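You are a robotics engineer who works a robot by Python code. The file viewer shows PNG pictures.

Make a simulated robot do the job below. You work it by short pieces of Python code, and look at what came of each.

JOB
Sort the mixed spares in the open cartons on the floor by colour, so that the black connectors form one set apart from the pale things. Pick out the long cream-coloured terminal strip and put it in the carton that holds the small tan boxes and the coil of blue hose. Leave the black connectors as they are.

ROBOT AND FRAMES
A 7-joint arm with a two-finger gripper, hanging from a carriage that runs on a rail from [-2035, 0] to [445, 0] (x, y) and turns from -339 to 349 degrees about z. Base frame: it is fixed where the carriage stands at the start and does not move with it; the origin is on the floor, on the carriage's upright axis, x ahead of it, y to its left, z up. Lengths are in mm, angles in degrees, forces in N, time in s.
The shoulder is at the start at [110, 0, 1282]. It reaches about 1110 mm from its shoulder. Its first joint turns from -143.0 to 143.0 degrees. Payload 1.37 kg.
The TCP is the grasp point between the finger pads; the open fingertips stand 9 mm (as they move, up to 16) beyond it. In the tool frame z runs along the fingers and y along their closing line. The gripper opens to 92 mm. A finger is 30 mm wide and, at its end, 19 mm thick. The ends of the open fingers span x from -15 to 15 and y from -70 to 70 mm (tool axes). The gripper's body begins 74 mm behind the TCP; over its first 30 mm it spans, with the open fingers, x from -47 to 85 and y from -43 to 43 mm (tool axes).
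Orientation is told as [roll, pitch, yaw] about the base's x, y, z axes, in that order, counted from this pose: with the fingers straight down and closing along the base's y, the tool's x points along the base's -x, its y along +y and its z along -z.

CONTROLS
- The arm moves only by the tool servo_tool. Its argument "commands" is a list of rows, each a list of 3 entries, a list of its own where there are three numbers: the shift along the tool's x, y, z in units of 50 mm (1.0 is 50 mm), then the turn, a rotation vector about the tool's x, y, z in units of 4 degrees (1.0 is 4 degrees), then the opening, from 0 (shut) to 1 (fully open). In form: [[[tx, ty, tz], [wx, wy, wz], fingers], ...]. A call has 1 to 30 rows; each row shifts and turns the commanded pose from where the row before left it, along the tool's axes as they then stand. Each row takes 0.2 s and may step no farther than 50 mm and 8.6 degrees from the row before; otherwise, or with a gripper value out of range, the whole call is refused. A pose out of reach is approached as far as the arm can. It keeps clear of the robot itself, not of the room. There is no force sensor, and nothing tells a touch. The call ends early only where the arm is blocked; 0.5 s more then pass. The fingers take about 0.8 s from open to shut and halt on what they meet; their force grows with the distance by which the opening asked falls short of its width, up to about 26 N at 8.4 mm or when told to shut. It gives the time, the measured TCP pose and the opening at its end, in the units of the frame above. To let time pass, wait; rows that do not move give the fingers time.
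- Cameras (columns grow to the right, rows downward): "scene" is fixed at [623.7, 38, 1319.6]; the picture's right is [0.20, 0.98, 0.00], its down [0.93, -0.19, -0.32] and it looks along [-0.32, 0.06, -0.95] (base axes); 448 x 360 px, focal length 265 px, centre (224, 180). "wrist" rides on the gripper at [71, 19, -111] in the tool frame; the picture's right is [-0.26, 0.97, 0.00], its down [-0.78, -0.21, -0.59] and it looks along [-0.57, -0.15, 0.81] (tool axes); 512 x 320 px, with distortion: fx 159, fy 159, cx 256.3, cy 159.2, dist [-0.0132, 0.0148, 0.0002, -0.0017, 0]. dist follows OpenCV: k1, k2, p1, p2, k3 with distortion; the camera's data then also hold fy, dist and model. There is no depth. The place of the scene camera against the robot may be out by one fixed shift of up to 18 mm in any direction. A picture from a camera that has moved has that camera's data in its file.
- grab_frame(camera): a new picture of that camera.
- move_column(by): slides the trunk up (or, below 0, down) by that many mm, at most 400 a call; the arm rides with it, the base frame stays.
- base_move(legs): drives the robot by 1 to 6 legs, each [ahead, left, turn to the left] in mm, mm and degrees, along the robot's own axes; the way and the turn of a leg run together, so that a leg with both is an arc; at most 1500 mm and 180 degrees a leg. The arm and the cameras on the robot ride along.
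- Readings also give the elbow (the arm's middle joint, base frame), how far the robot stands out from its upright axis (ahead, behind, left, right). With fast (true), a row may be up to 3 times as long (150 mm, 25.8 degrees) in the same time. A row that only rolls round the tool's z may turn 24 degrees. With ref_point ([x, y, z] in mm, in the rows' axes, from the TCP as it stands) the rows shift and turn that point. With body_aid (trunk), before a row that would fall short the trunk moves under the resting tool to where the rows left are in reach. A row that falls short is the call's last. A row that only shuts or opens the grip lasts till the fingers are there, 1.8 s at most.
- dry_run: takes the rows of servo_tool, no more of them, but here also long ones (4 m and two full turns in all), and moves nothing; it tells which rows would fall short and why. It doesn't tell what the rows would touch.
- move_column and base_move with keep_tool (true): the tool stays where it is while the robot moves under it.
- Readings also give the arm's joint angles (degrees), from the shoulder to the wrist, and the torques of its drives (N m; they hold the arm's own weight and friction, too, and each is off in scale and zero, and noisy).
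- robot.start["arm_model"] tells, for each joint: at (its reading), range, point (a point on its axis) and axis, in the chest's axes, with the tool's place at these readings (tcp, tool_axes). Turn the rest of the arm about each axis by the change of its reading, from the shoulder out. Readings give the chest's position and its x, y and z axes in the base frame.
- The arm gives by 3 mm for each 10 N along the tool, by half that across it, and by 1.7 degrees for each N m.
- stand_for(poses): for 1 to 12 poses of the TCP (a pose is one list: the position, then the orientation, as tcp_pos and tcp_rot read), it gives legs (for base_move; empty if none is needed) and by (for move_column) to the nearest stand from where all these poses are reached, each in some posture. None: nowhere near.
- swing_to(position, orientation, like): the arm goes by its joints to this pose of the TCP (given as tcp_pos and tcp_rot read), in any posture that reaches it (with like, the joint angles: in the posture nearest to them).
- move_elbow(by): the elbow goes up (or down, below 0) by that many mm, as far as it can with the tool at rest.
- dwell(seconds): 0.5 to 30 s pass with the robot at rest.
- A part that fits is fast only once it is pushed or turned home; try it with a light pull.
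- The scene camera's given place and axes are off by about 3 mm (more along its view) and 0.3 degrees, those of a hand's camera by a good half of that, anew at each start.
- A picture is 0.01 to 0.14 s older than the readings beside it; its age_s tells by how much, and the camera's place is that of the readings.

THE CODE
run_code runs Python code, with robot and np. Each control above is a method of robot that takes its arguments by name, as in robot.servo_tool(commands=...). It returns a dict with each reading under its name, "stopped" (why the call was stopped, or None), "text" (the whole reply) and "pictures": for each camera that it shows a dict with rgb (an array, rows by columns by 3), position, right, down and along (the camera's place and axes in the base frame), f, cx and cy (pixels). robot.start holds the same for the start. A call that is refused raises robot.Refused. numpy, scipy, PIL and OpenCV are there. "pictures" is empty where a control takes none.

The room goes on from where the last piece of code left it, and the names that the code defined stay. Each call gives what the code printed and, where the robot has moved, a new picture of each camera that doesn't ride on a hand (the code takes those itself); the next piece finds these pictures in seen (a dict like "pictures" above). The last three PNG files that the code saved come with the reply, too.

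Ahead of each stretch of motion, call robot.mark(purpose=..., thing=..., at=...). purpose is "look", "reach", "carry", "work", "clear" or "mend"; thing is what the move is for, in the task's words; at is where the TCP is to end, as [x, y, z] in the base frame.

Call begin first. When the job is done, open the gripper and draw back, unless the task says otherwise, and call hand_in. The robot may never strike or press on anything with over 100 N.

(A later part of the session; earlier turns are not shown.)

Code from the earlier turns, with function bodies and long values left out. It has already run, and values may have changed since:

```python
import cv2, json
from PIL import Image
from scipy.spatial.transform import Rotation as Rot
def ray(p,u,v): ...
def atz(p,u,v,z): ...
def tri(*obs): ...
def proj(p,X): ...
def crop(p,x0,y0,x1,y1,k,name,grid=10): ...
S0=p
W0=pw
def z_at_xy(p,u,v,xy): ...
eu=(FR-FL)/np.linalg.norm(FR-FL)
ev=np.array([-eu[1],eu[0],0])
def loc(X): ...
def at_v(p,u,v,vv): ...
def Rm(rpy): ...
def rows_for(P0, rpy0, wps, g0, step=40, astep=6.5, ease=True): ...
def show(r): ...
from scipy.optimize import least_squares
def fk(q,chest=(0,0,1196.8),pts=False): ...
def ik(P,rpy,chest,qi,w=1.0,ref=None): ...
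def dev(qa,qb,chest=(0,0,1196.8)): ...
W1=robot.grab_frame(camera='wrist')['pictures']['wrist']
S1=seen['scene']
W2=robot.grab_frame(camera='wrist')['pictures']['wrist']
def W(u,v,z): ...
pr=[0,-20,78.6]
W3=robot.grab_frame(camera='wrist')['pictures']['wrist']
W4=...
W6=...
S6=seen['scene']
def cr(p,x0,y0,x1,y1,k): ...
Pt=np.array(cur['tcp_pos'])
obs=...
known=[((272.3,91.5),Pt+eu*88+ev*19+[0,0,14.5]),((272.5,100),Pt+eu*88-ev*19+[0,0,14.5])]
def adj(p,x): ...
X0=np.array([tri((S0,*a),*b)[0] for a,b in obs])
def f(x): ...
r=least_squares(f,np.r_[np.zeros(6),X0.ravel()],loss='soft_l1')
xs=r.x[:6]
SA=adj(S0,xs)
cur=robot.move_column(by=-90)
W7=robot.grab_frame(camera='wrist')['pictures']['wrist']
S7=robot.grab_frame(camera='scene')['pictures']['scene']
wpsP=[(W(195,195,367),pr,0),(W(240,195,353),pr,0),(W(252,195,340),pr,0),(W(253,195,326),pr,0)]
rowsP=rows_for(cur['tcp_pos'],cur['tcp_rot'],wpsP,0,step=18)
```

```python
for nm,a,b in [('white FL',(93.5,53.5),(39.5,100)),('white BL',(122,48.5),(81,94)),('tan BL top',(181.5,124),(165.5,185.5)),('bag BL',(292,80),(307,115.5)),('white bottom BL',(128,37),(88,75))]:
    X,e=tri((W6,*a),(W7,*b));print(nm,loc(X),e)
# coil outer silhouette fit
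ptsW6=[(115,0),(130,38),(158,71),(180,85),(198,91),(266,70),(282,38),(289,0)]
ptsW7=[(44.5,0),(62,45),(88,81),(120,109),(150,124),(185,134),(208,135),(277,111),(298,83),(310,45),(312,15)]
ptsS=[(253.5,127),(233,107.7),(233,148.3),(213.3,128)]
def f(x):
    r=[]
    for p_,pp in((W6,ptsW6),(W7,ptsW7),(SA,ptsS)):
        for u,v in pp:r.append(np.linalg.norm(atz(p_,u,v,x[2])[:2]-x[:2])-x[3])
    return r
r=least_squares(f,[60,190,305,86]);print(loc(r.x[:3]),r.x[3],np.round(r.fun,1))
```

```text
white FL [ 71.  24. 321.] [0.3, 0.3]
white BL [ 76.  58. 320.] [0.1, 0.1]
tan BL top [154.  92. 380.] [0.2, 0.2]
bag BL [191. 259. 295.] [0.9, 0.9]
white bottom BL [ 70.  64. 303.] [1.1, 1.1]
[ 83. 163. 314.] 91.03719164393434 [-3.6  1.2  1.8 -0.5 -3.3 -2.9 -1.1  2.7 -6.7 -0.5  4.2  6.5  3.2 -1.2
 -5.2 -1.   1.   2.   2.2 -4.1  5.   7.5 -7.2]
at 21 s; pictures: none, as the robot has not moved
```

```python
wpsP=[(W(195,195,370),pr,0),(W(242,195,356),pr,0),(W(252,195,341),pr,0),(W(253,195,324),pr,0)]
rowsP=rows_for(cur['tcp_pos'],cur['tcp_rot'],wpsP,0,step=16)
robot.mark(purpose='carry',thing='cream-coloured terminal strip',at=wpsP[-1][0].tolist())
cur=robot.servo_tool(commands=rowsP);show(cur);print(loc(np.array(cur['tcp_pos'])),cur['joint torques'])
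W8=robot.grab_frame(camera='wrist')['pictures']['wrist']
crop(W8,0,0,512,320,2.5,'a.png',grid=20)
S8=robot.grab_frame(camera='scene')['pictures']['scene']
crop(S8,195,60,320,190,8,'c.png')
```

```text
{'stopped': None, 'time_s': 24.0, 'tcp_pos': [70.5, 358.6, 328.9], 'tcp_rot': [-0.1, -20.3, 78.9], 'grip_width': 35.9, 'joint angles': [-49.2, -7.8, -24.6, 20.4, -41.4, -14.3, -29.1], 'elbow': [-47.9, 113.2, 692.0], 'trunk travel left (down, up)': [-44.0, 537.0]}
[255. 197. 329.] [-0.34, -11.81, -0.51, -9.7, -0.02, -3.7, 0.19]
at 24 s; pictures: scene, a.png, c.png
```

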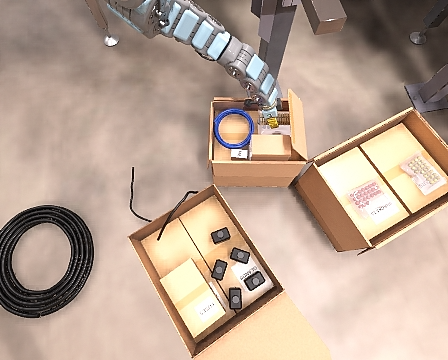

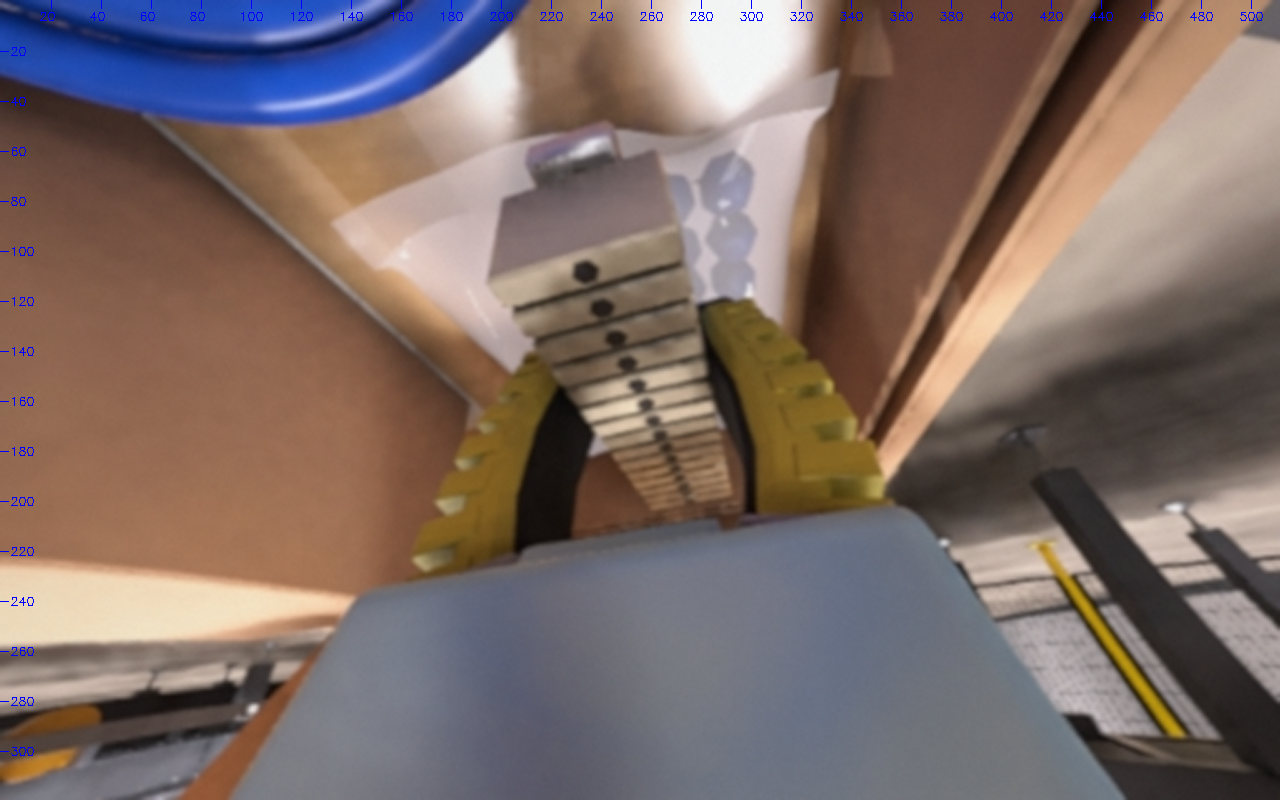

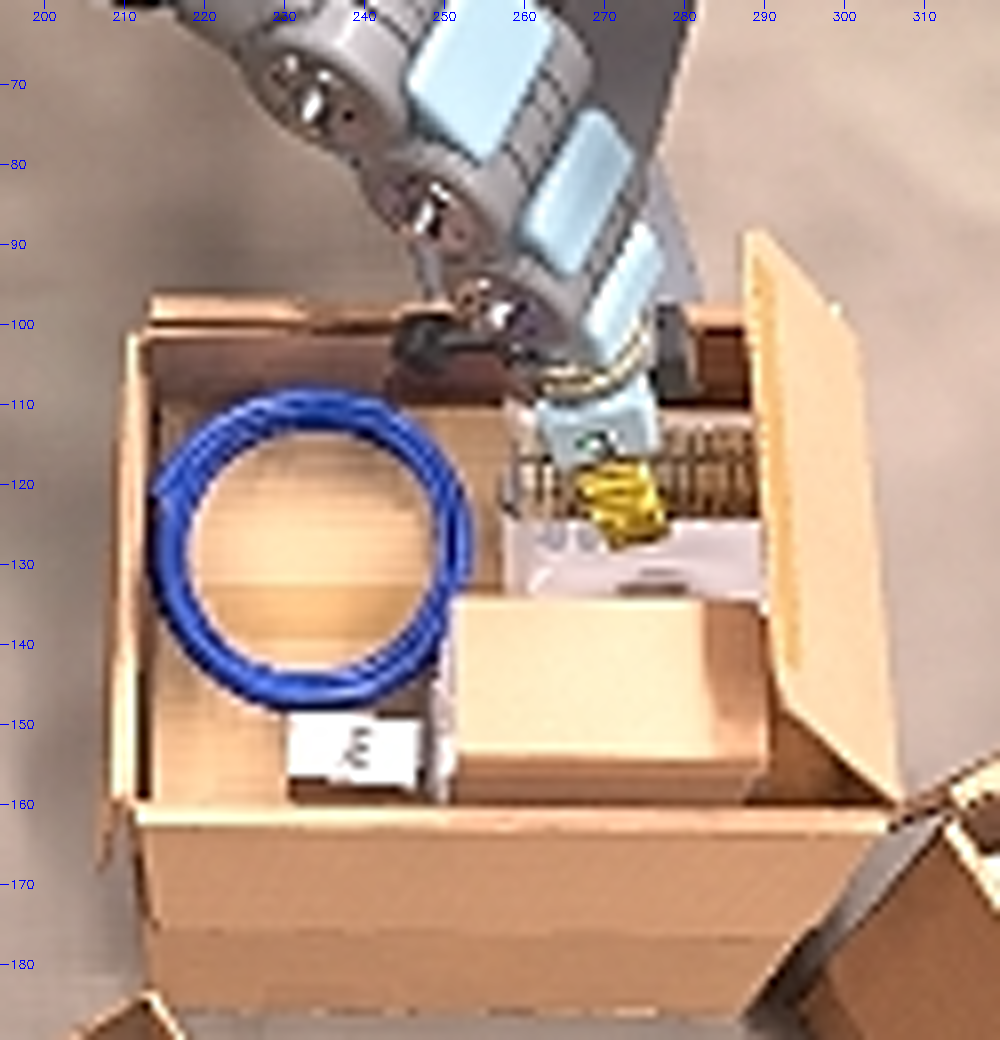

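```python
Pp=np.array(cur['tcp_pos']);tz=Rm(pr)[:,2]
up=Pp-tz*130
rows=[[[0,0,0],[0,0,0],0.68]]
rowsU=rows_for(cur['tcp_pos'],cur['tcp_rot'],[(up,cur['tcp_rot'],0.68)],0.68,step=35)
print(robot.dry_run(commands=rows+rowsU)['text'])
robot.mark(purpose='clear',thing='cream-coloured terminal strip',at=up.tolist())
cur=robot.servo_tool(commands=rows+rowsU);show(cur);print(loc(np.array(cur['tcp_pos'])))
W9=robot.grab_frame(camera='wrist')['pictures']['wrist']
crop(W9,0,0,512,320,2.5,'a.png',grid=20)
S9=robot.grab_frame(camera='scene')['pictures']['scene']
crop(S9,195,60,320,190,8,'c.png')
```

```text
every row is in reach
{'stopped': None, 'time_s': 26.4, 'tcp_pos': [61.5, 313.3, 446.5], 'tcp_rot': [0.1, -20.2, 78.8], 'grip_width': 63.6, 'joint angles': [-83.7, -9.0, -36.3, 30.4, -51.1, -19.3, -30.2], 'elbow': [-79.8, 56.1, 770.2], 'trunk travel left (down, up)': [-44.0, 537.0]}
[209. 196. 446.]
at 26 s; pictures: scene, a.png, c.png
```

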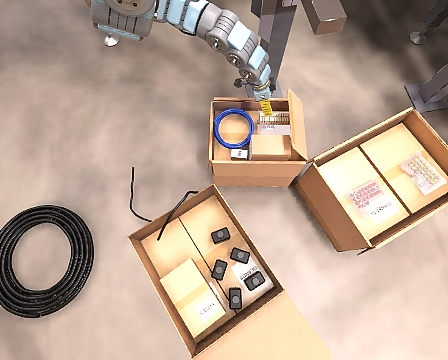

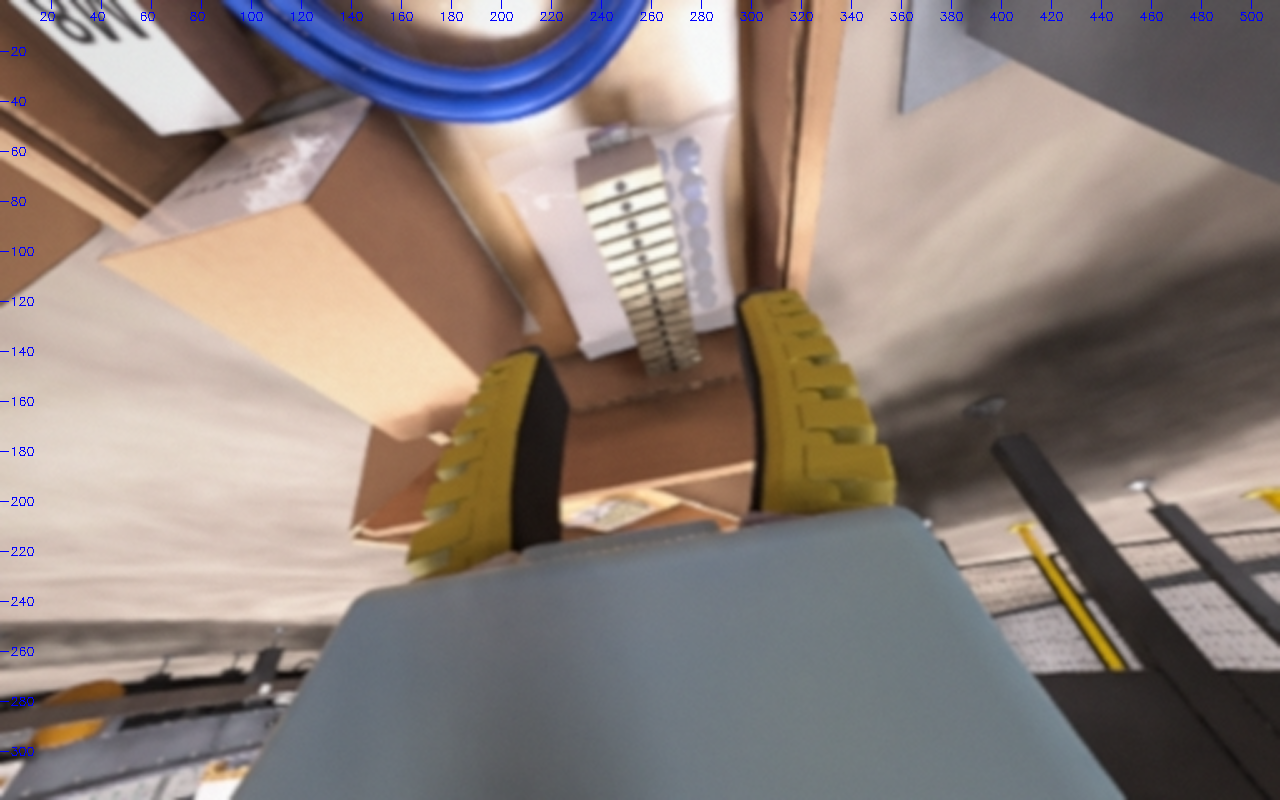

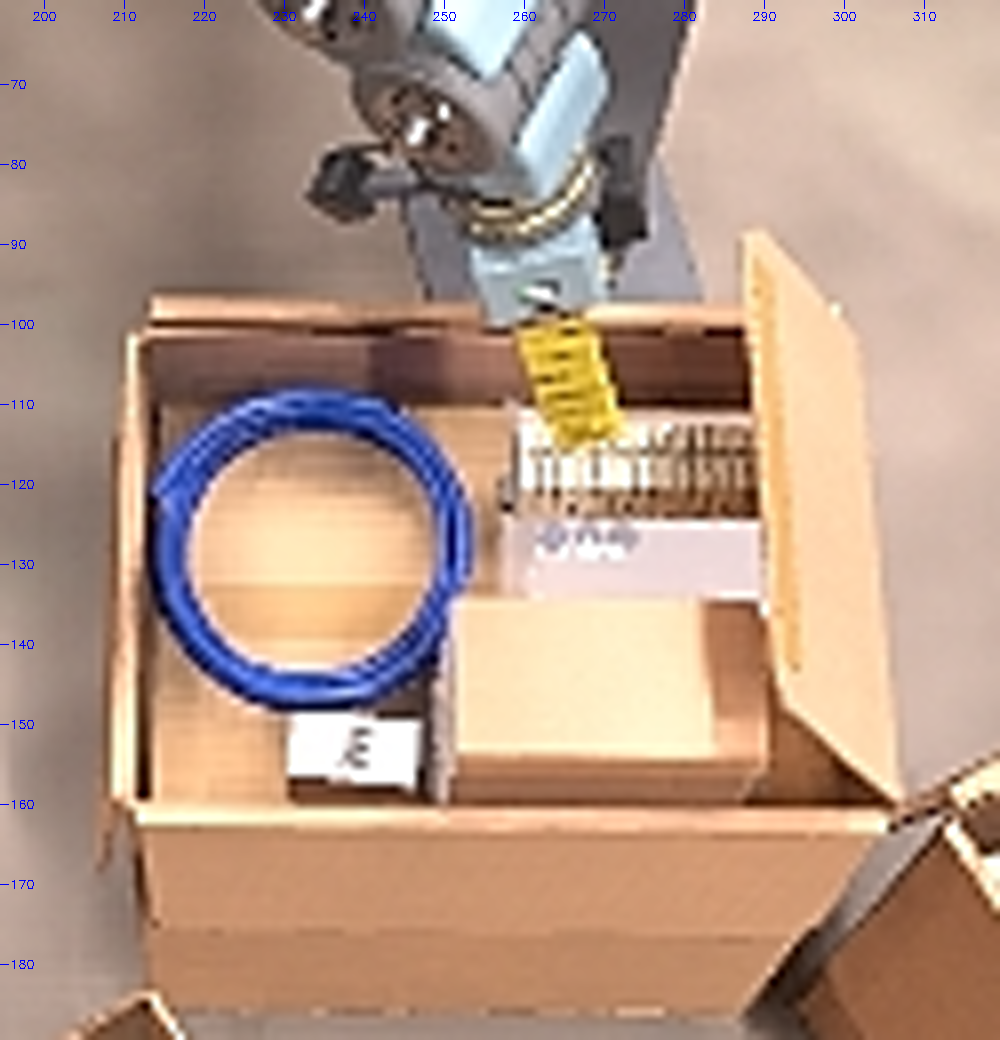

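```python
from scipy.interpolate import splprep,splev
def px(L,o,k,dx=0): return np.array([[o[0]+(x-dx)/k-.5,o[1]+y/k-.5] for x,y in L])
cS0=px([(82,128),(130,185),(160,238),(200,280),(222,325),(240,368),(280,392),(345,401),(420,392),(490,360),(555,312),(585,262),(594,220),(603,190),(590,165),(562,156),(545,172),(540,200),(508,235),(508,270),(515,330),(522,410),(535,470),(573,563)],(100,155),7)
cWa=px([(0,163),(130,200),(230,248),(330,318),(400,372),(500,405),(600,424),(632,412),(610,380),(520,328),(420,302),(320,296),(150,308),(0,332)],(0,30),7)
cWb=px([(0,807),(120,843),(260,868),(420,876),(580,862),(738,835)],(0,30),7)
def dens(c,n=300):
    d=np.r_[0,np.cumsum(np.linalg.norm(np.diff(c,axis=0),axis=1))];t=np.linspace(0,d[-1],n)
    return np.stack([np.interp(t,d,c[:,k]) for k in range(c.shape[1])],1)
dS=dens(cS0,400)
for c in (cWa,cWb):
  for w in c:
    o2,d2=ray(W0,*w);es=[]
    for s_ in dS:
        o1,d1=ray(SA,*s_);n=np.cross(d1,d2);es.append((o2-o1)@n/np.linalg.norm(n))
    es=np.array(es);idx=np.where(es[:-1]*es[1:]<=0)[0]
    print(w.round(1),[(int(i),tri((SA,*dS[i]),(W0,*w))[0].round().tolist()) for i in idx], round(np.abs(es).min(),1))
```

```text
[-0.5 52.8] [(46, [153.0, -388.0, 36.0])] 0.1
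[18.1 58.1] [(57, [167.0, -379.0, 13.0])] 0.7
[32.4 64.9] [(68, [188.0, -371.0, 2.0]), (249, [243.0, -58.0, 271.0]), (273, [237.0, -92.0, 242.0])] 0.6
[46.6 74.9] [(83, [223.0, -360.0, 1.0]), (237, [263.0, -59.0, 263.0]), (293, [254.0, -121.0, 210.0])] 0.2
[56.6 82.6] [(96, [252.0, -344.0, 8.0]), (226, [279.0, -68.0, 252.0]), (304, [273.0, -126.0, 201.0])] 0.2
[70.9 87.4] [(116, [277.0, -303.0, 15.0]), (210, [292.0, -88.0, 212.0]), (316, [289.0, -130.0, 174.0])] 0.1
[85.2 90.1] [(150, [299.0, -221.0, 54.0]), (175, [302.0, -159.0, 114.0]), (327, [302.0, -136.0, 137.0])] 0.0
[89.8 88.4] [(330, [302.0, -140.0, 114.0])] 0.0
[86.6 83.8] [(137, [279.0, -264.0, -15.0]), (194, [289.0, -122.0, 129.0]), (323, [287.0, -140.0, 112.0])] 0.0
[73.8 76.4] [(103, [238.0, -358.0, -84.0]), (220, [270.0, -79.0, 190.0]), (309, [263.0, -136.0, 135.0])] 0.3
[59.5 72.6] [(88, [217.0, -375.0, -60.0]), (231, [260.0, -68.0, 226.0]), (298, [251.0, -129.0, 170.0])] 0.1
[45.2 71.8] [(80, [212.0, -365.0, -9.0]), (240, [257.0, -57.0, 262.0]), (289, [248.0, -116.0, 210.0])] 0.1
[20.9 73.5] [(69, [214.0, -348.0, 74.0]), (248, [258.0, -54.0, 307.0]), (274, [252.0, -88.0, 280.0])] 0.3
[-0.5 76.9] [(62, [221.0, -333.0, 137.0]), (255, [260.0, -58.0, 336.0]), (268, [256.0, -79.0, 321.0])] 0.1
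[ -0.5 144.8] [(118, [367.0, -212.0, 348.0]), (209, [358.0, -65.0, 427.0]), (317, [360.0, -95.0, 411.0])] 0.2
[ 16.6 149.9] [(329, [377.0, -97.0, 402.0])] 0.4
[ 36.6 153.5] [(344, [397.0, -101.0, 385.0])] 0.1
[ 59.5 154.6] [(361, [419.0, -104.0, 357.0])] 0.8
[ 82.4 152.6] [(379, [441.0, -104.0, 317.0])] 0.3
[104.9 148.8] [(398, [464.0, -104.0, 261.0])] 0.4
at 26 s; pictures: none, as the robot has not moved
```

```python
Xinit=np.array([atz(SA,*cS0[0],5),atz(SA,*cS0[1],5),[165,-385,8],[223,-360,5],[255,-344,6],[277,-303,15],[296,-240,40],[300,-180,80],[289,-122,129],[270,-79,190],[258,-58,255],[259,-55,315],[272,-66,370],[305,-88,412],[345,-95,417],[377,-97,402],[419,-104,357],[441,-104,317],[464,-104,261]],float)
def spl(Xc,n=400):
    from scipy.interpolate import CubicSpline
    return CubicSpline(np.linspace(0,1,len(Xc)),Xc)(np.linspace(0,1,n))
Xinit=dens(Xinit,24)
def d2curve(pts,cv):
    a=cv[:-1][None];b=cv[1:][None];p_=pts[:,None];t=np.clip(((p_-a)*(b-a)).sum(2)/(((b-a)**2).sum(2)+1e-9),0,1)
    return np.linalg.norm(p_-a-t[...,None]*(b-a),axis=2).min(1)
cNa=px([(1072,86),(1070,160),(1063,200),(1064,270),(1057,330),(1060,378),(1090,415),(1140,443),(1198,463)],(100,155),7,840)
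cNb=px([(1525,261),(1465,260),(1445,280),(1420,312),(1385,350),(1340,415),(1298,487),(1272,545),(1247,594)],(100,155),7,840)
oS=dens(cS0,70);oW=np.vstack([dens(cWa,40),dens(cWb,15)]);oNa=dens(cNa,20);oNb=dens(cNb,25)
def move(C,y):
    c=np.array([280,-200,150.]);return Rot.from_rotvec(np.radians(y[3:6])).apply(C-c)+c+y[:3]
def f(x,both=True):
    Xc=x[6:].reshape(-1,3);C=spl(Xc,160);a=proj(SA,C);b=proj(W0,C)
    r=[d2curve(oS,a)/.4,d2curve(oW,b)/.5,(a[0]-cS0[0])/.4,(a[-1]-cS0[-1])/.4,(b[-1]-cWb[-1])/.5,d2curve(a[::4],dS)/.5]
    r.append((np.diff(Xc,3,axis=0)/12).ravel());sg=np.linalg.norm(np.diff(Xc,axis=0),axis=1);r.append(np.diff(sg)/2);r.append(np.minimum(C[::4,2]-5,0)/2);r.append([(C[0,2]-5)/10])
    if both:
        N=move(C,x[:6]);n=proj(SA,N)
        r+=[d2curve(oNa,n[:80])/.4,d2curve(oNb,n[60:])/.4,(n[0]-cNa[0])/.4,(n[-1]-cNb[-1])/.4,np.minimum(N[::4,2]-5,0)/2]
    else: r.append(x[:6])
    return np.concatenate(r)
r0=least_squares(f,np.r_[np.zeros(6),Xinit.ravel()],args=(False,),max_nfev=40);print(np.sqrt(np.mean(r0.fun**2)))
C0=spl(r0.x[6:].reshape(-1,3),160)
def g(y):
    N=move(C0,y);n=proj(SA,N)
    return np.concatenate([d2curve(oNa,n[:80])/.4,d2curve(oNb,n[60:])/.4,(n[0]-cNa[0])/.4,(n[-1]-cNb[-1])/.4,np.minimum(N[::4,2]-5,0)/2])
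r1=least_squares(g,[0,0,0,0,0,-35]);print(r1.x.round(1),np.sqrt(np.mean(r1.fun**2)))
r2=least_squares(f,np.r_[r1.x,r0.x[6:]],max_nfev=40);print(r2.x[:6].round(1),np.sqrt(np.mean(r2.fun**2)))
C0=spl(r2.x[6:].reshape(-1,3),160);C1=move(C0,r2.x[:6])
print(np.hstack([C0,C1])[np.r_[0:160:7,159]].round())
print('centroid',C0.mean(0).round(),C1.mean(0).round(),np.linalg.norm(C0.mean(0)-C1.mean(0)),np.linalg.norm(r2.x[3:6]))
def over(p,pc,Cs,box,k):
    im=cr(p,*box,k)
    for C,col in Cs:
        for q_ in proj(pc,C):cv2.circle(im,(int((q_[0]-box[0]+.5)*k),int((q_[1]-box[1]+.5)*k)),2,col,-1)
    return im
Image.fromarray(np.hstack([over(S0,SA,[(C0,(255,0,0))],(100,155,220,260),7),over(S9,SA,[(C1,(255,0,0))],(100,155,220,260),7)])).save('a.png')
Image.fromarray(over(S1,SA,[(C0,(255,0,0))],(100,155,220,260),7)).save('b.png')
```

```text
0.5338487417213312
[ 35.1  -7.3  31.4 -17.1 -21.1 -34.4] 1.6988057199191706
[ 31.6  -9.6  18.5 -17.6 -21.8 -34.3] 0.7803236231447241
[[  50. -446.   28.   21. -338.    2.]
 [  85. -423.   30.   61. -336.   15.]
 [ 122. -404.   34.   99. -338.   32.]
 [ 159. -385.   23.  141. -345.   35.]
 [ 194. -365.    6.  185. -353.   32.]
 [ 238. -350.    8.  227. -361.   50.]
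 [ 271. -316.   15.  270. -348.   64.]
 [ 288. -272.   26.  306. -318.   74.]
 [ 297. -228.   46.  335. -280.   88.]
 [ 297. -184.   70.  354. -237.  102.]
 [ 293. -147.  103.  365. -192.  123.]
 [ 287. -114.  140.  371. -149.  148.]
 [ 275.  -86.  179.  369. -107.  172.]
 [ 261.  -68.  222.  358.  -69.  202.]
 [ 257.  -56.  269.  350.  -40.  239.]
 [ 258.  -54.  316.  339.  -21.  281.]
 [ 265.  -62.  361.  329.  -12.  326.]
 [ 290.  -72.  396.  333.  -19.  370.]
 [ 328.  -91.  412.  347.  -46.  403.]
 [ 372.  -97.  405.  378.  -75.  417.]
 [ 406. -103.  375.  408. -108.  406.]
 [ 431. -105.  336.  436. -137.  382.]
 [ 451. -106.  292.  461. -164.  352.]
 [ 464. -105.  261.  480. -182.  330.]]
centroid [ 275. -191.  182.] [ 305. -188.  193.] 32.16366449796331 44.27694727155162
at 26 s; pictures: a.png, t.png, b.png
```

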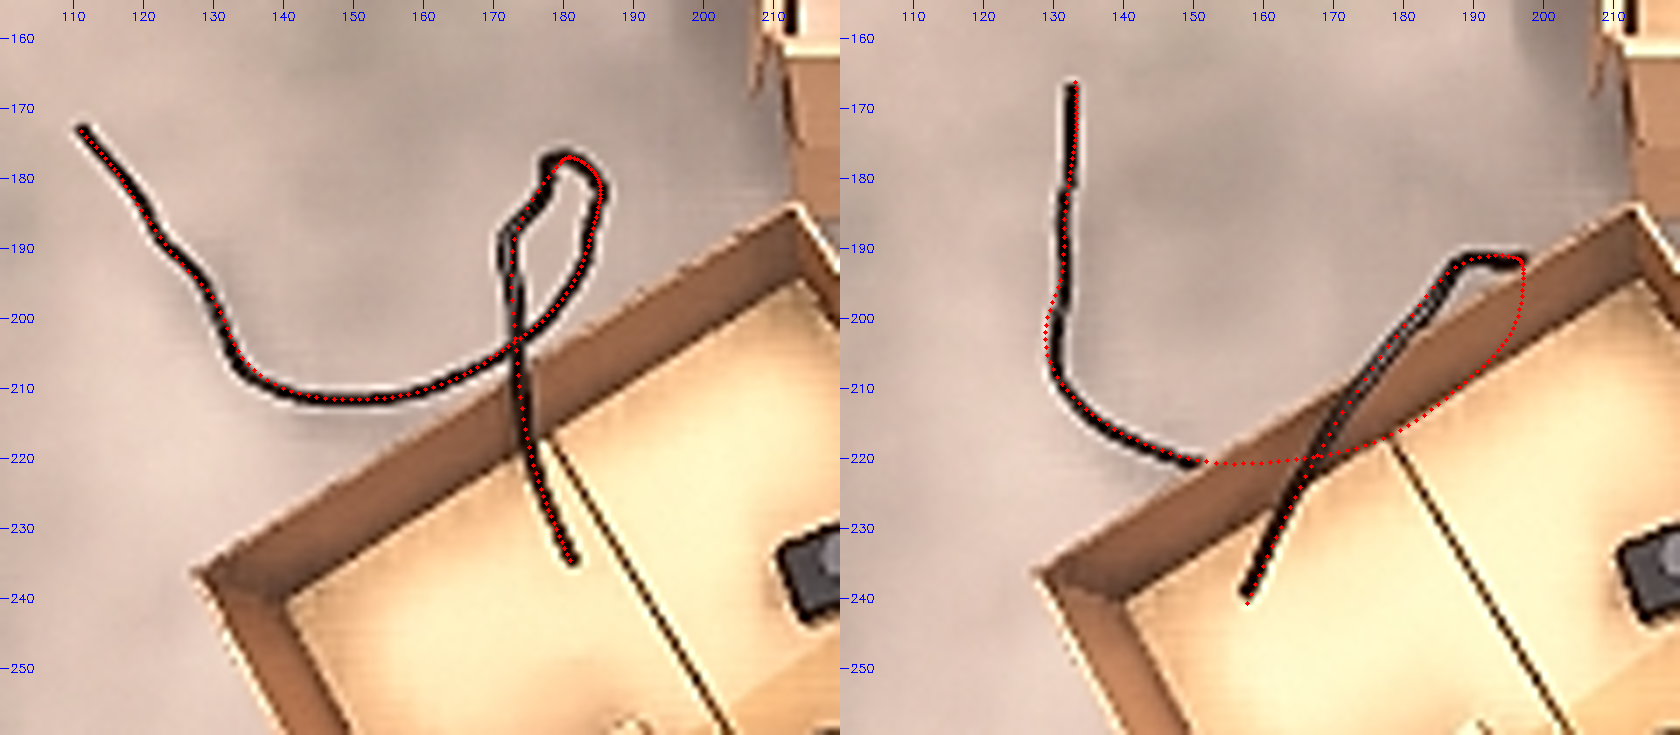

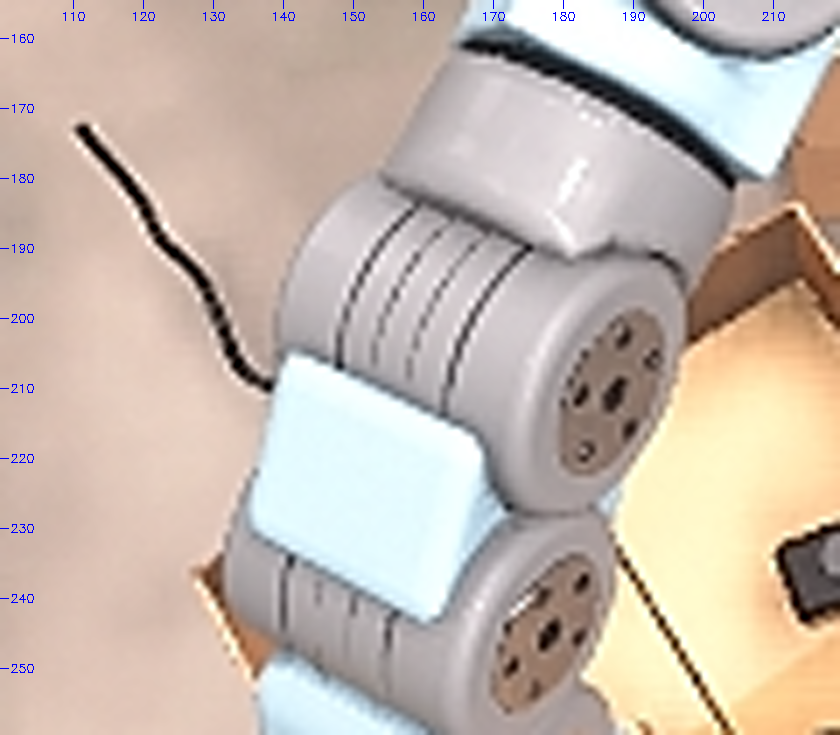

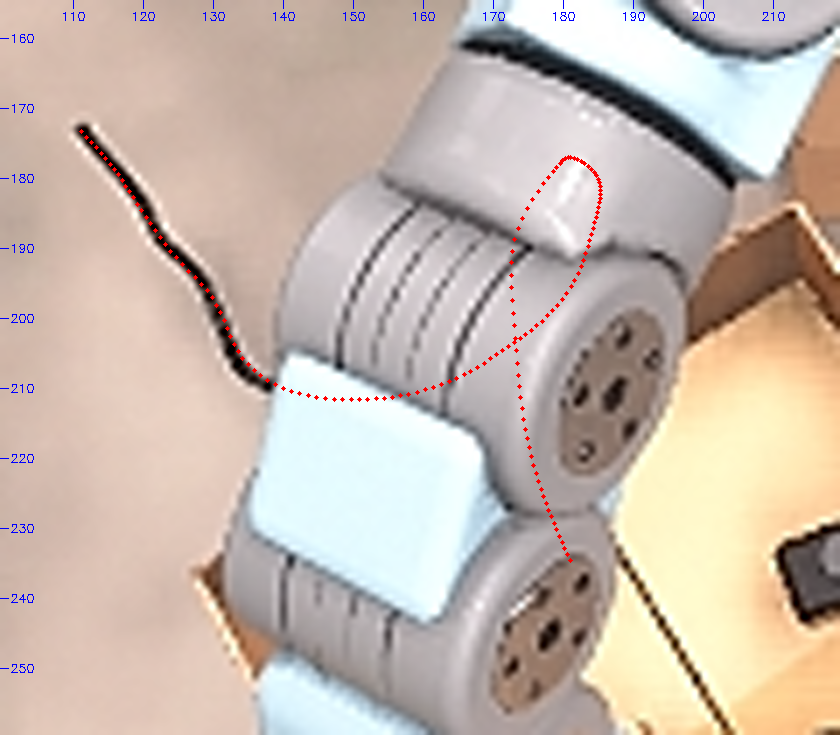

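```python
def avg(n=8): return np.mean([robot.grab_frame(camera='scene')['pictures']['scene']['rgb'].astype(np.float32) for _ in range(n)],0)
SN=avg()
gA=cv2.cvtColor(S0['rgb'],cv2.COLOR_RGB2GRAY).astype(np.float32);gB=cv2.cvtColor(SN,cv2.COLOR_RGB2GRAY)
def reg(b,gA=gA,gB=gB):
    x0,y0,x1,y1=b;M=np.eye(2,3,dtype=np.float32)
    try:
        cc,M=cv2.findTransformECC(gA[y0:y1,x0:x1],gB[y0:y1,x0:x1],M,cv2.MOTION_TRANSLATION,(3,100,1e-6),None,3);return M[:,2].round(2),round(cc,3)
    except Exception as e:return None
boxes={'A corner':(120,228,146,250),'B corner':(202,178,226,203),'C corner':(266,278,292,300),'D corner':(180,342,206,360),'conn1':(206,222,234,248),'conn2':(228,244,252,266),'conn3':(208,256,231,283),'conn4':(225,284,245,313),'conn5':(242,267,268,294),'tanbox':(155,268,178,292),'blue':(210,120,252,152),'whitebox':(226,146,250,162),'black coil':(0,200,100,320),'right carton':(340,170,440,250)}
for k,b in boxes.items():print(k,reg(b))
# compare the wrist pictures before and after closing
g3=cv2.cvtColor(W3['rgb'],cv2.COLOR_RGB2GRAY).astype(np.float32);g4=cv2.cvtColor(W4['rgb'],cv2.COLOR_RGB2GRAY).astype(np.float32)
for k,b in {'tan corner':(20,55,80,100),'conn':(345,45,410,110),'conn5':(420,110,490,155),'far room':(440,275,512,320),'left rim':(0,150,60,200),'left room':(0,260,80,320)}.items():print(k,reg(b,g3,g4))
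Image.fromarray(cv2.resize(np.abs(gA-gB).clip(0,80)*3,None,fx=3,fy=3).astype(np.uint8)).save('a.png')
```

```text
A corner (array([ 0.08, -0.2 ], dtype=float32), 0.975)
B corner (array([-0.  , -0.03], dtype=float32), 0.992)
C corner (array([-0.04,  0.01], dtype=float32), 0.999)
D corner (array([-0.05,  0.01], dtype=float32), 0.999)
conn1 (array([-0.03, -0.05], dtype=float32), 0.995)
conn2 (array([0.07, 0.03], dtype=float32), 0.989)
conn3 (array([0.03, 0.11], dtype=float32), 0.989)
conn4 (array([0.05, 0.03], dtype=float32), 0.997)
conn5 (array([0.01, 0.05], dtype=float32), 0.999)
tanbox (array([0.02, 0.2 ], dtype=float32), 0.968)
blue (array([ 0.01, -0.02], dtype=float32), 0.975)
whitebox (array([-0.05, -0.02], dtype=float32), 0.967)
black coil (array([ 0.01, -0.  ], dtype=float32), 1.0)
right carton (array([ 0.03, -0.  ], dtype=float32), 0.999)
tan corner (array([ 2.93, -0.71], dtype=float32), 0.999)
conn (array([ 0.04, -0.91], dtype=float32), 0.996)
conn5 (array([-0.11, -1.02], dtype=float32), 0.994)
far room (array([-0.27, -0.08], dtype=float32), 0.977)
left rim (array([ 1.74, -1.7 ], dtype=float32), 0.99)
left room (array([-0.72,  0.81], dtype=float32), 0.998)
at 26 s; pictures: a.png
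```

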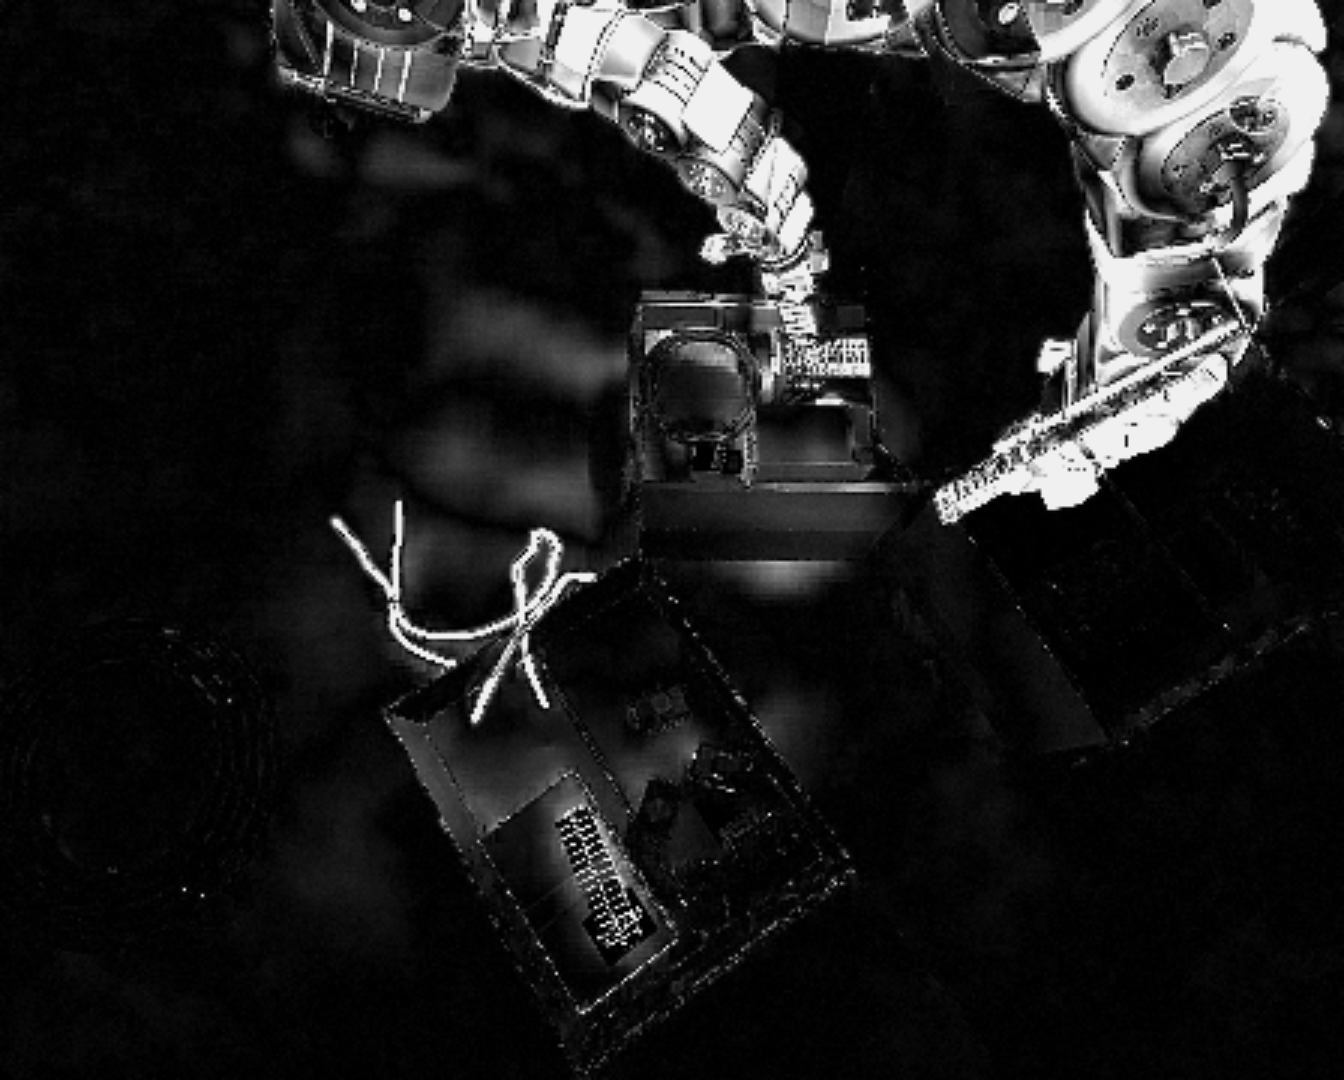

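```python
from scipy.ndimage import map_coordinates
def refine(gray,c,n,hw=3.5):
    c=dens(c,n);t=np.gradient(c,axis=0);t/=np.linalg.norm(t,axis=1)[:,None];nn=np.stack([-t[:,1],t[:,0]],1);s_=np.linspace(-hw,hw,29);out=[]
    for p_,m in zip(c,nn):
        v=map_coordinates(gray,[p_[1]+s_*m[1],p_[0]+s_*m[0]],order=1);w=np.clip(min(v[0],v[-1],120)*.8-v,0,None)
        out.append(p_+m*((w*s_).sum()/w.sum() if w.sum()>0 else 0))
    return np.array(out)
oS=refine(gA,cS0,90,2.5);oNa=refine(gB,cNa,30,2.5);oNb=refine(gB,cNb,30,2.5);dS=dens(oS,300)
wn=np.array([449-316,-277-55.]);wn/=np.linalg.norm(wn);wn=np.array([-wn[1],wn[0]]);wp=np.array([316,55.])  # into the carton
def f(x,wf):
    Xc=x[6:].reshape(-1,3);C=spl(Xc,160);a=proj(SA,C);b=proj(W0,C)
    r=[d2curve(oS,a)/.3,d2curve(oW,b)/.8,(a[0]-cS0[0])/.5,(a[-1]-cS0[-1])/.5,(b[-1]-cWb[-1])/.5,d2curve(a[::3],dS)/.4]
    r.append((np.diff(Xc,3,axis=0)/14).ravel());sg=np.linalg.norm(np.diff(Xc,axis=0),axis=1);r.append(np.diff(sg)/2);r.append(np.minimum(C[::3,2]-5,0)/1)
    N=move(C,x[:6]);n=proj(SA,N)
    r+=[d2curve(oNa,n[:80])/.3,d2curve(oNb,n[60:])/.3,(n[0]-cNa[0])/.5,(n[-1]-cNb[-1])/.5,np.minimum(N[::3,2]-5,0)/1]
    r+=[wf*np.array([C[:12,2].min()-5,N[:12,2].min()-5,C[25:50,2].min()-5,N[25:55,2].min()-5])]
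    r.append(np.maximum((N[50:110:3,:2]-wp)@wn+5,0)/2)
    return np.concatenate(r)
res={}
for wf in (0.0,0.5):
    rr_=least_squares(f,np.r_[r2.x[:6],dens(C0,28).ravel()],args=(wf,),max_nfev=40);res[wf]=rr_
    A=spl(rr_.x[6:].reshape(-1,3),160);B=move(A,rr_.x[:6])
    print(wf,rr_.x[:6].round(1),round(rr_.cost,1),A.mean(0).round(),B.mean(0).round(),np.linalg.norm(rr_.x[3:6]).round())
    print(np.hstack([A,B,((B[:,:2]-wp)@wn)[:,None]])[np.r_[0:160:8,159]].round().astype(int))
SNp=dict(S9);SNp['rgb']=SN.astype(np.uint8)
Image.fromarray(np.hstack([over(S0,SA,[(A,(255,0,0))],(100,155,220,260),7),over(SNp,SA,[(B,(255,0,0))],(100,155,220,260),7)])).save('a.png')
```

```text
0.0 [ 32.6  -8.3  21.4 -17.7 -22.1 -34.7] 181.3 [ 278. -190.  183.] [ 309. -187.  198.] 45.0
[[  49 -446   28   22 -335    5 -418]
 [  92 -420   15   73 -341    7 -373]
 [ 138 -398   23  118 -343   30 -332]
 [ 179 -372   12  169 -347   34 -286]
 [ 229 -353   12  218 -356   52 -244]
 [ 270 -321   16  267 -350   69 -196]
 [ 289 -271   23  309 -318   75 -145]
 [ 297 -221   43  340 -274   88 -100]
 [ 297 -176   76  359 -227  110  -65]
 [ 295 -136  117  371 -178  138  -36]
 [ 282  -97  160  374 -125  163  -14]
 [ 264  -73  209  362  -78  195   -7]
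 [ 257  -58  265  351  -41  238   -3]
 [ 258  -57  321  338  -20  289   -7]
 [ 269  -67  373  327  -12  341  -15]
 [ 307  -80  405  339  -29  389  -10]
 [ 351  -91  416  363  -55  419    3]
 [ 392 -100  389  396  -92  415   19]
 [ 423 -106  349  426 -127  394   34]
 [ 445 -107  302  454 -157  362   49]
 [ 464 -105  261  480 -181  334   65]]
0.5 [ 30.4 -11.6  10.1 -17.6 -21.4 -34.4] 230.6 [ 277. -192.  186.] [ 304. -190.  189.] 44.0
[[  54 -443   37   21 -335    5 -418]
 [  96 -418   20   73 -343    3 -374]
 [ 138 -399   21  116 -347   19 -335]
 [ 172 -377    5  158 -353   16 -298]
 [ 215 -358    9  202 -358   34 -259]
 [ 260 -334   16  248 -358   55 -216]
 [ 285 -286   18  296 -332   60 -163]
 [ 296 -232   38  332 -287   72 -113]
 [ 296 -181   71  354 -235   93  -73]
 [ 294 -136  115  368 -182  124  -40]
 [ 281  -95  163  371 -124  154  -16]
 [ 262  -70  219  357  -74  191  -10]
 [ 257  -55  278  347  -38  240   -6]
 [ 260  -58  336  333  -19  293  -12]
 [ 274  -66  387  327  -13  346  -15]
 [ 311  -78  418  340  -28  391   -9]
 [ 351  -91  419  363  -58  411    2]
 [ 391 -100  390  394  -95  404   17]
 [ 422 -106  350  425 -130  383   32]
 [ 445 -107  303  453 -160  350   47]
 [ 464 -105  261  480 -185  321   63]]
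at 26 s; pictures: t.png, a.png
```

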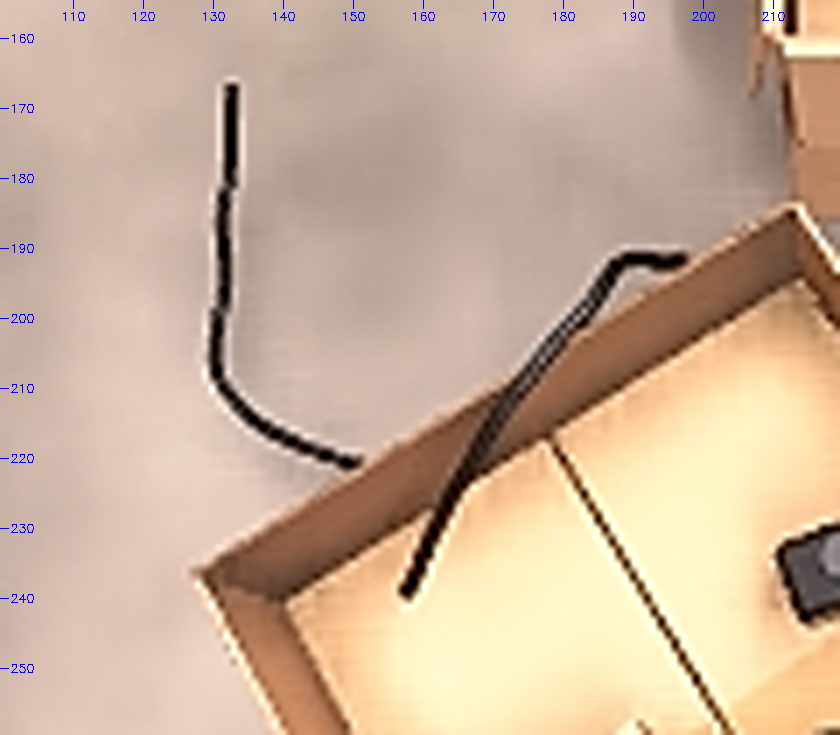

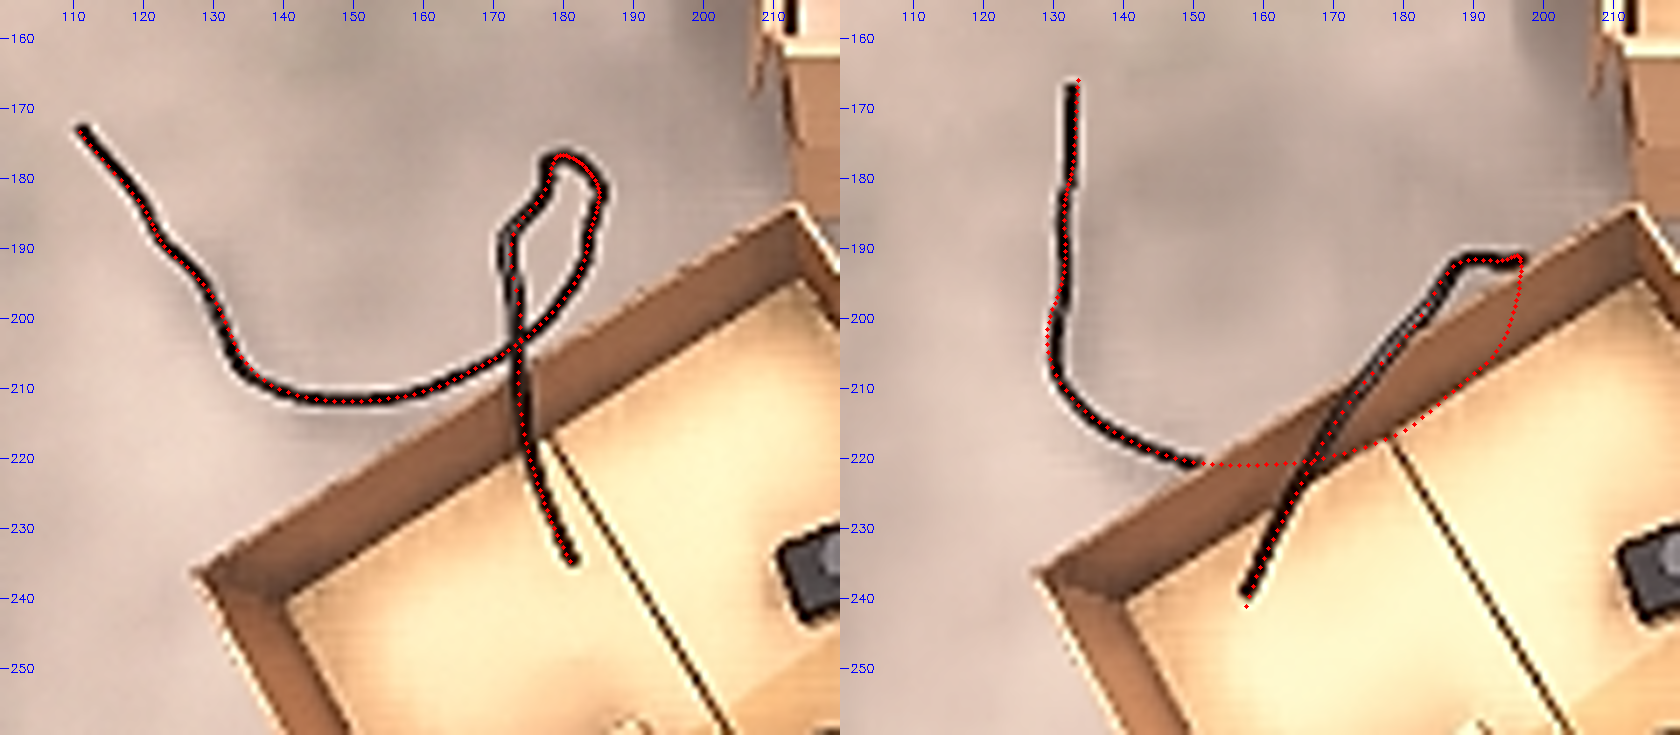

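```python
Bn=B.copy();An=A.copy()
def camat(P,rpy):
    R=Rm(rpy);Rw=Rm(cur['tcp_rot']);q=dict(W9);Pw=np.array(cur['tcp_pos'])
    q['position']=np.array(P)+R@Rw.T@(W9['position']-Pw)
    for k in('right','down','along'):q[k]=R@Rw.T@W9[k]
    return q
print(cur['joint angles'],cur['chest position'])
for P,rpy in (([230,-20,520],[0,0,-30]),([200,-60,520],[0,0,-30]),([400,110,520],[0,0,-100]),([330,120,520],[0,0,-70]),([250,-120,520],[0,0,-20])):
    c_=camat(P,rpy);print(P,rpy,c_['position'].round(),proj(c_,Bn[np.r_[0:160:20,159]]).round().astype(int).tolist(),'epi',proj(SA,c_['position']).round())
```

```text
[-83.7, -9.0, -36.3, 30.4, -51.1, -19.3, -30.2] [-1.3, 0.5, 1126.3]
[230, -20, 520] [0, 0, -30] [177.  30. 630.] [[158, 93], [182, 119], [202, 141], [235, 145], [265, 135], [287, 123], [298, 152], [286, 195], [278, 198]] epi [[193. 114.]]
[200, -60, 520] [0, 0, -30] [147. -10. 630.] [[171, 91], [194, 117], [214, 140], [247, 143], [280, 133], [308, 120], [326, 148], [309, 193], [295, 197]] epi [[178. 107.]]
[400, 110, 520] [0, 0, -100] [429. 177. 630.] [[229, 186], [249, 184], [269, 183], [281, 166], [278, 148], [258, 147], [260, 179], [305, 196], [330, 184]] epi [[262. 184.]]
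[330, 120, 520] [0, 0, -70] [321. 193. 630.] [[188, 167], [211, 173], [232, 180], [253, 170], [263, 154], [256, 146], [256, 179], [283, 208], [298, 204]] epi [[258. 147.]]
[250, -120, 520] [0, 0, -20] [189. -80. 630.] [[161, 48], [185, 84], [204, 114], [240, 123], [279, 114], [315, 96], [338, 118], [308, 172], [287, 182]] epi [[156. 124.]]
at 26 s; pictures: none, as the robot has not moved
```

```python
for mids in ([],[([230,150,400],[0,-10,25],.6)]):
  for e_,rp in (([225,-60,390],[0,0,-30]),([260,-90,390],[0,0,-25]),([225,-60,350],[0,0,-30])):
    rr=rows_for(cur['tcp_pos'],cur['tcp_rot'],mids+[(e_,rp,.6)],.68,step=42,astep=7)
    print(len(mids),e_,len(rr),robot.dry_run(commands=rr)['text'])
```

```text
0 [225, -60, 390] 18 every row is in reach
0 [260, -90, 390] 18 every row is in reach
0 [225, -60, 350] 18 every row is in reach
1 [225, -60, 390] 18 every row is in reach
1 [260, -90, 390] 18 every row is in reach
1 [225, -60, 350] 18 every row is in reach
at 26 s; pictures: scene
```

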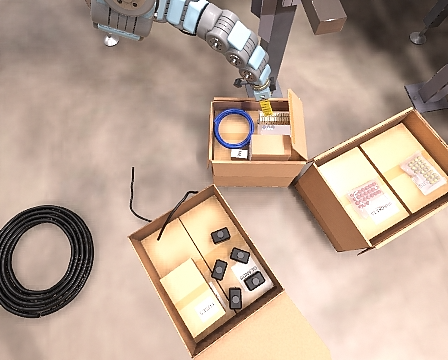

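```python
L1=[225,-60,500]
robot.mark(purpose='mend',thing='loose black cable over the carton rim',at=L1)
cur=robot.move_column(by=110);show(cur)
rr=rows_for(cur['tcp_pos'],cur['tcp_rot'],[(L1,[0,0,-30],.6)],.68,step=42,astep=7)
d=robot.dry_run(commands=rr)['text'];print(d)
if d.startswith('every'):
    cur=robot.servo_tool(commands=rr);show(cur)
    V1=robot.grab_frame(camera='wrist')['pictures']['wrist']
    im=over(V1,V1,[(Bn[::2],(255,0,0))],(60,0,420,240),4);Image.fromarray(im).save('a.png')
```

```text
{'stopped': None, 'time_s': 28.2, 'tcp_pos': [62.4, 313.7, 555.1], 'tcp_rot': [0.0, -20.2, 78.8], 'grip_width': 63.6, 'joint angles': [-83.9, -8.9, -36.1, 30.4, -51.0, -19.5, -29.9], 'elbow': [-75.5, 54.9, 876.4], 'trunk travel left (down, up)': [-154.0, 427.0]}
every row is in reach
{'stopped': None, 'time_s': 33.1, 'tcp_pos': [225.0, -61.1, 502.4], 'tcp_rot': [0.1, -0.2, -30.3], 'grip_width': 56.8, 'joint angles': [28.5, -13.4, -5.3, 33.9, -8.1, -31.5, -5.7], 'elbow': [44.6, 72.6, 791.1], 'trunk travel left (down, up)': [-154.0, 427.0]}
at 33 s; pictures: scene, t.png, a.png
```

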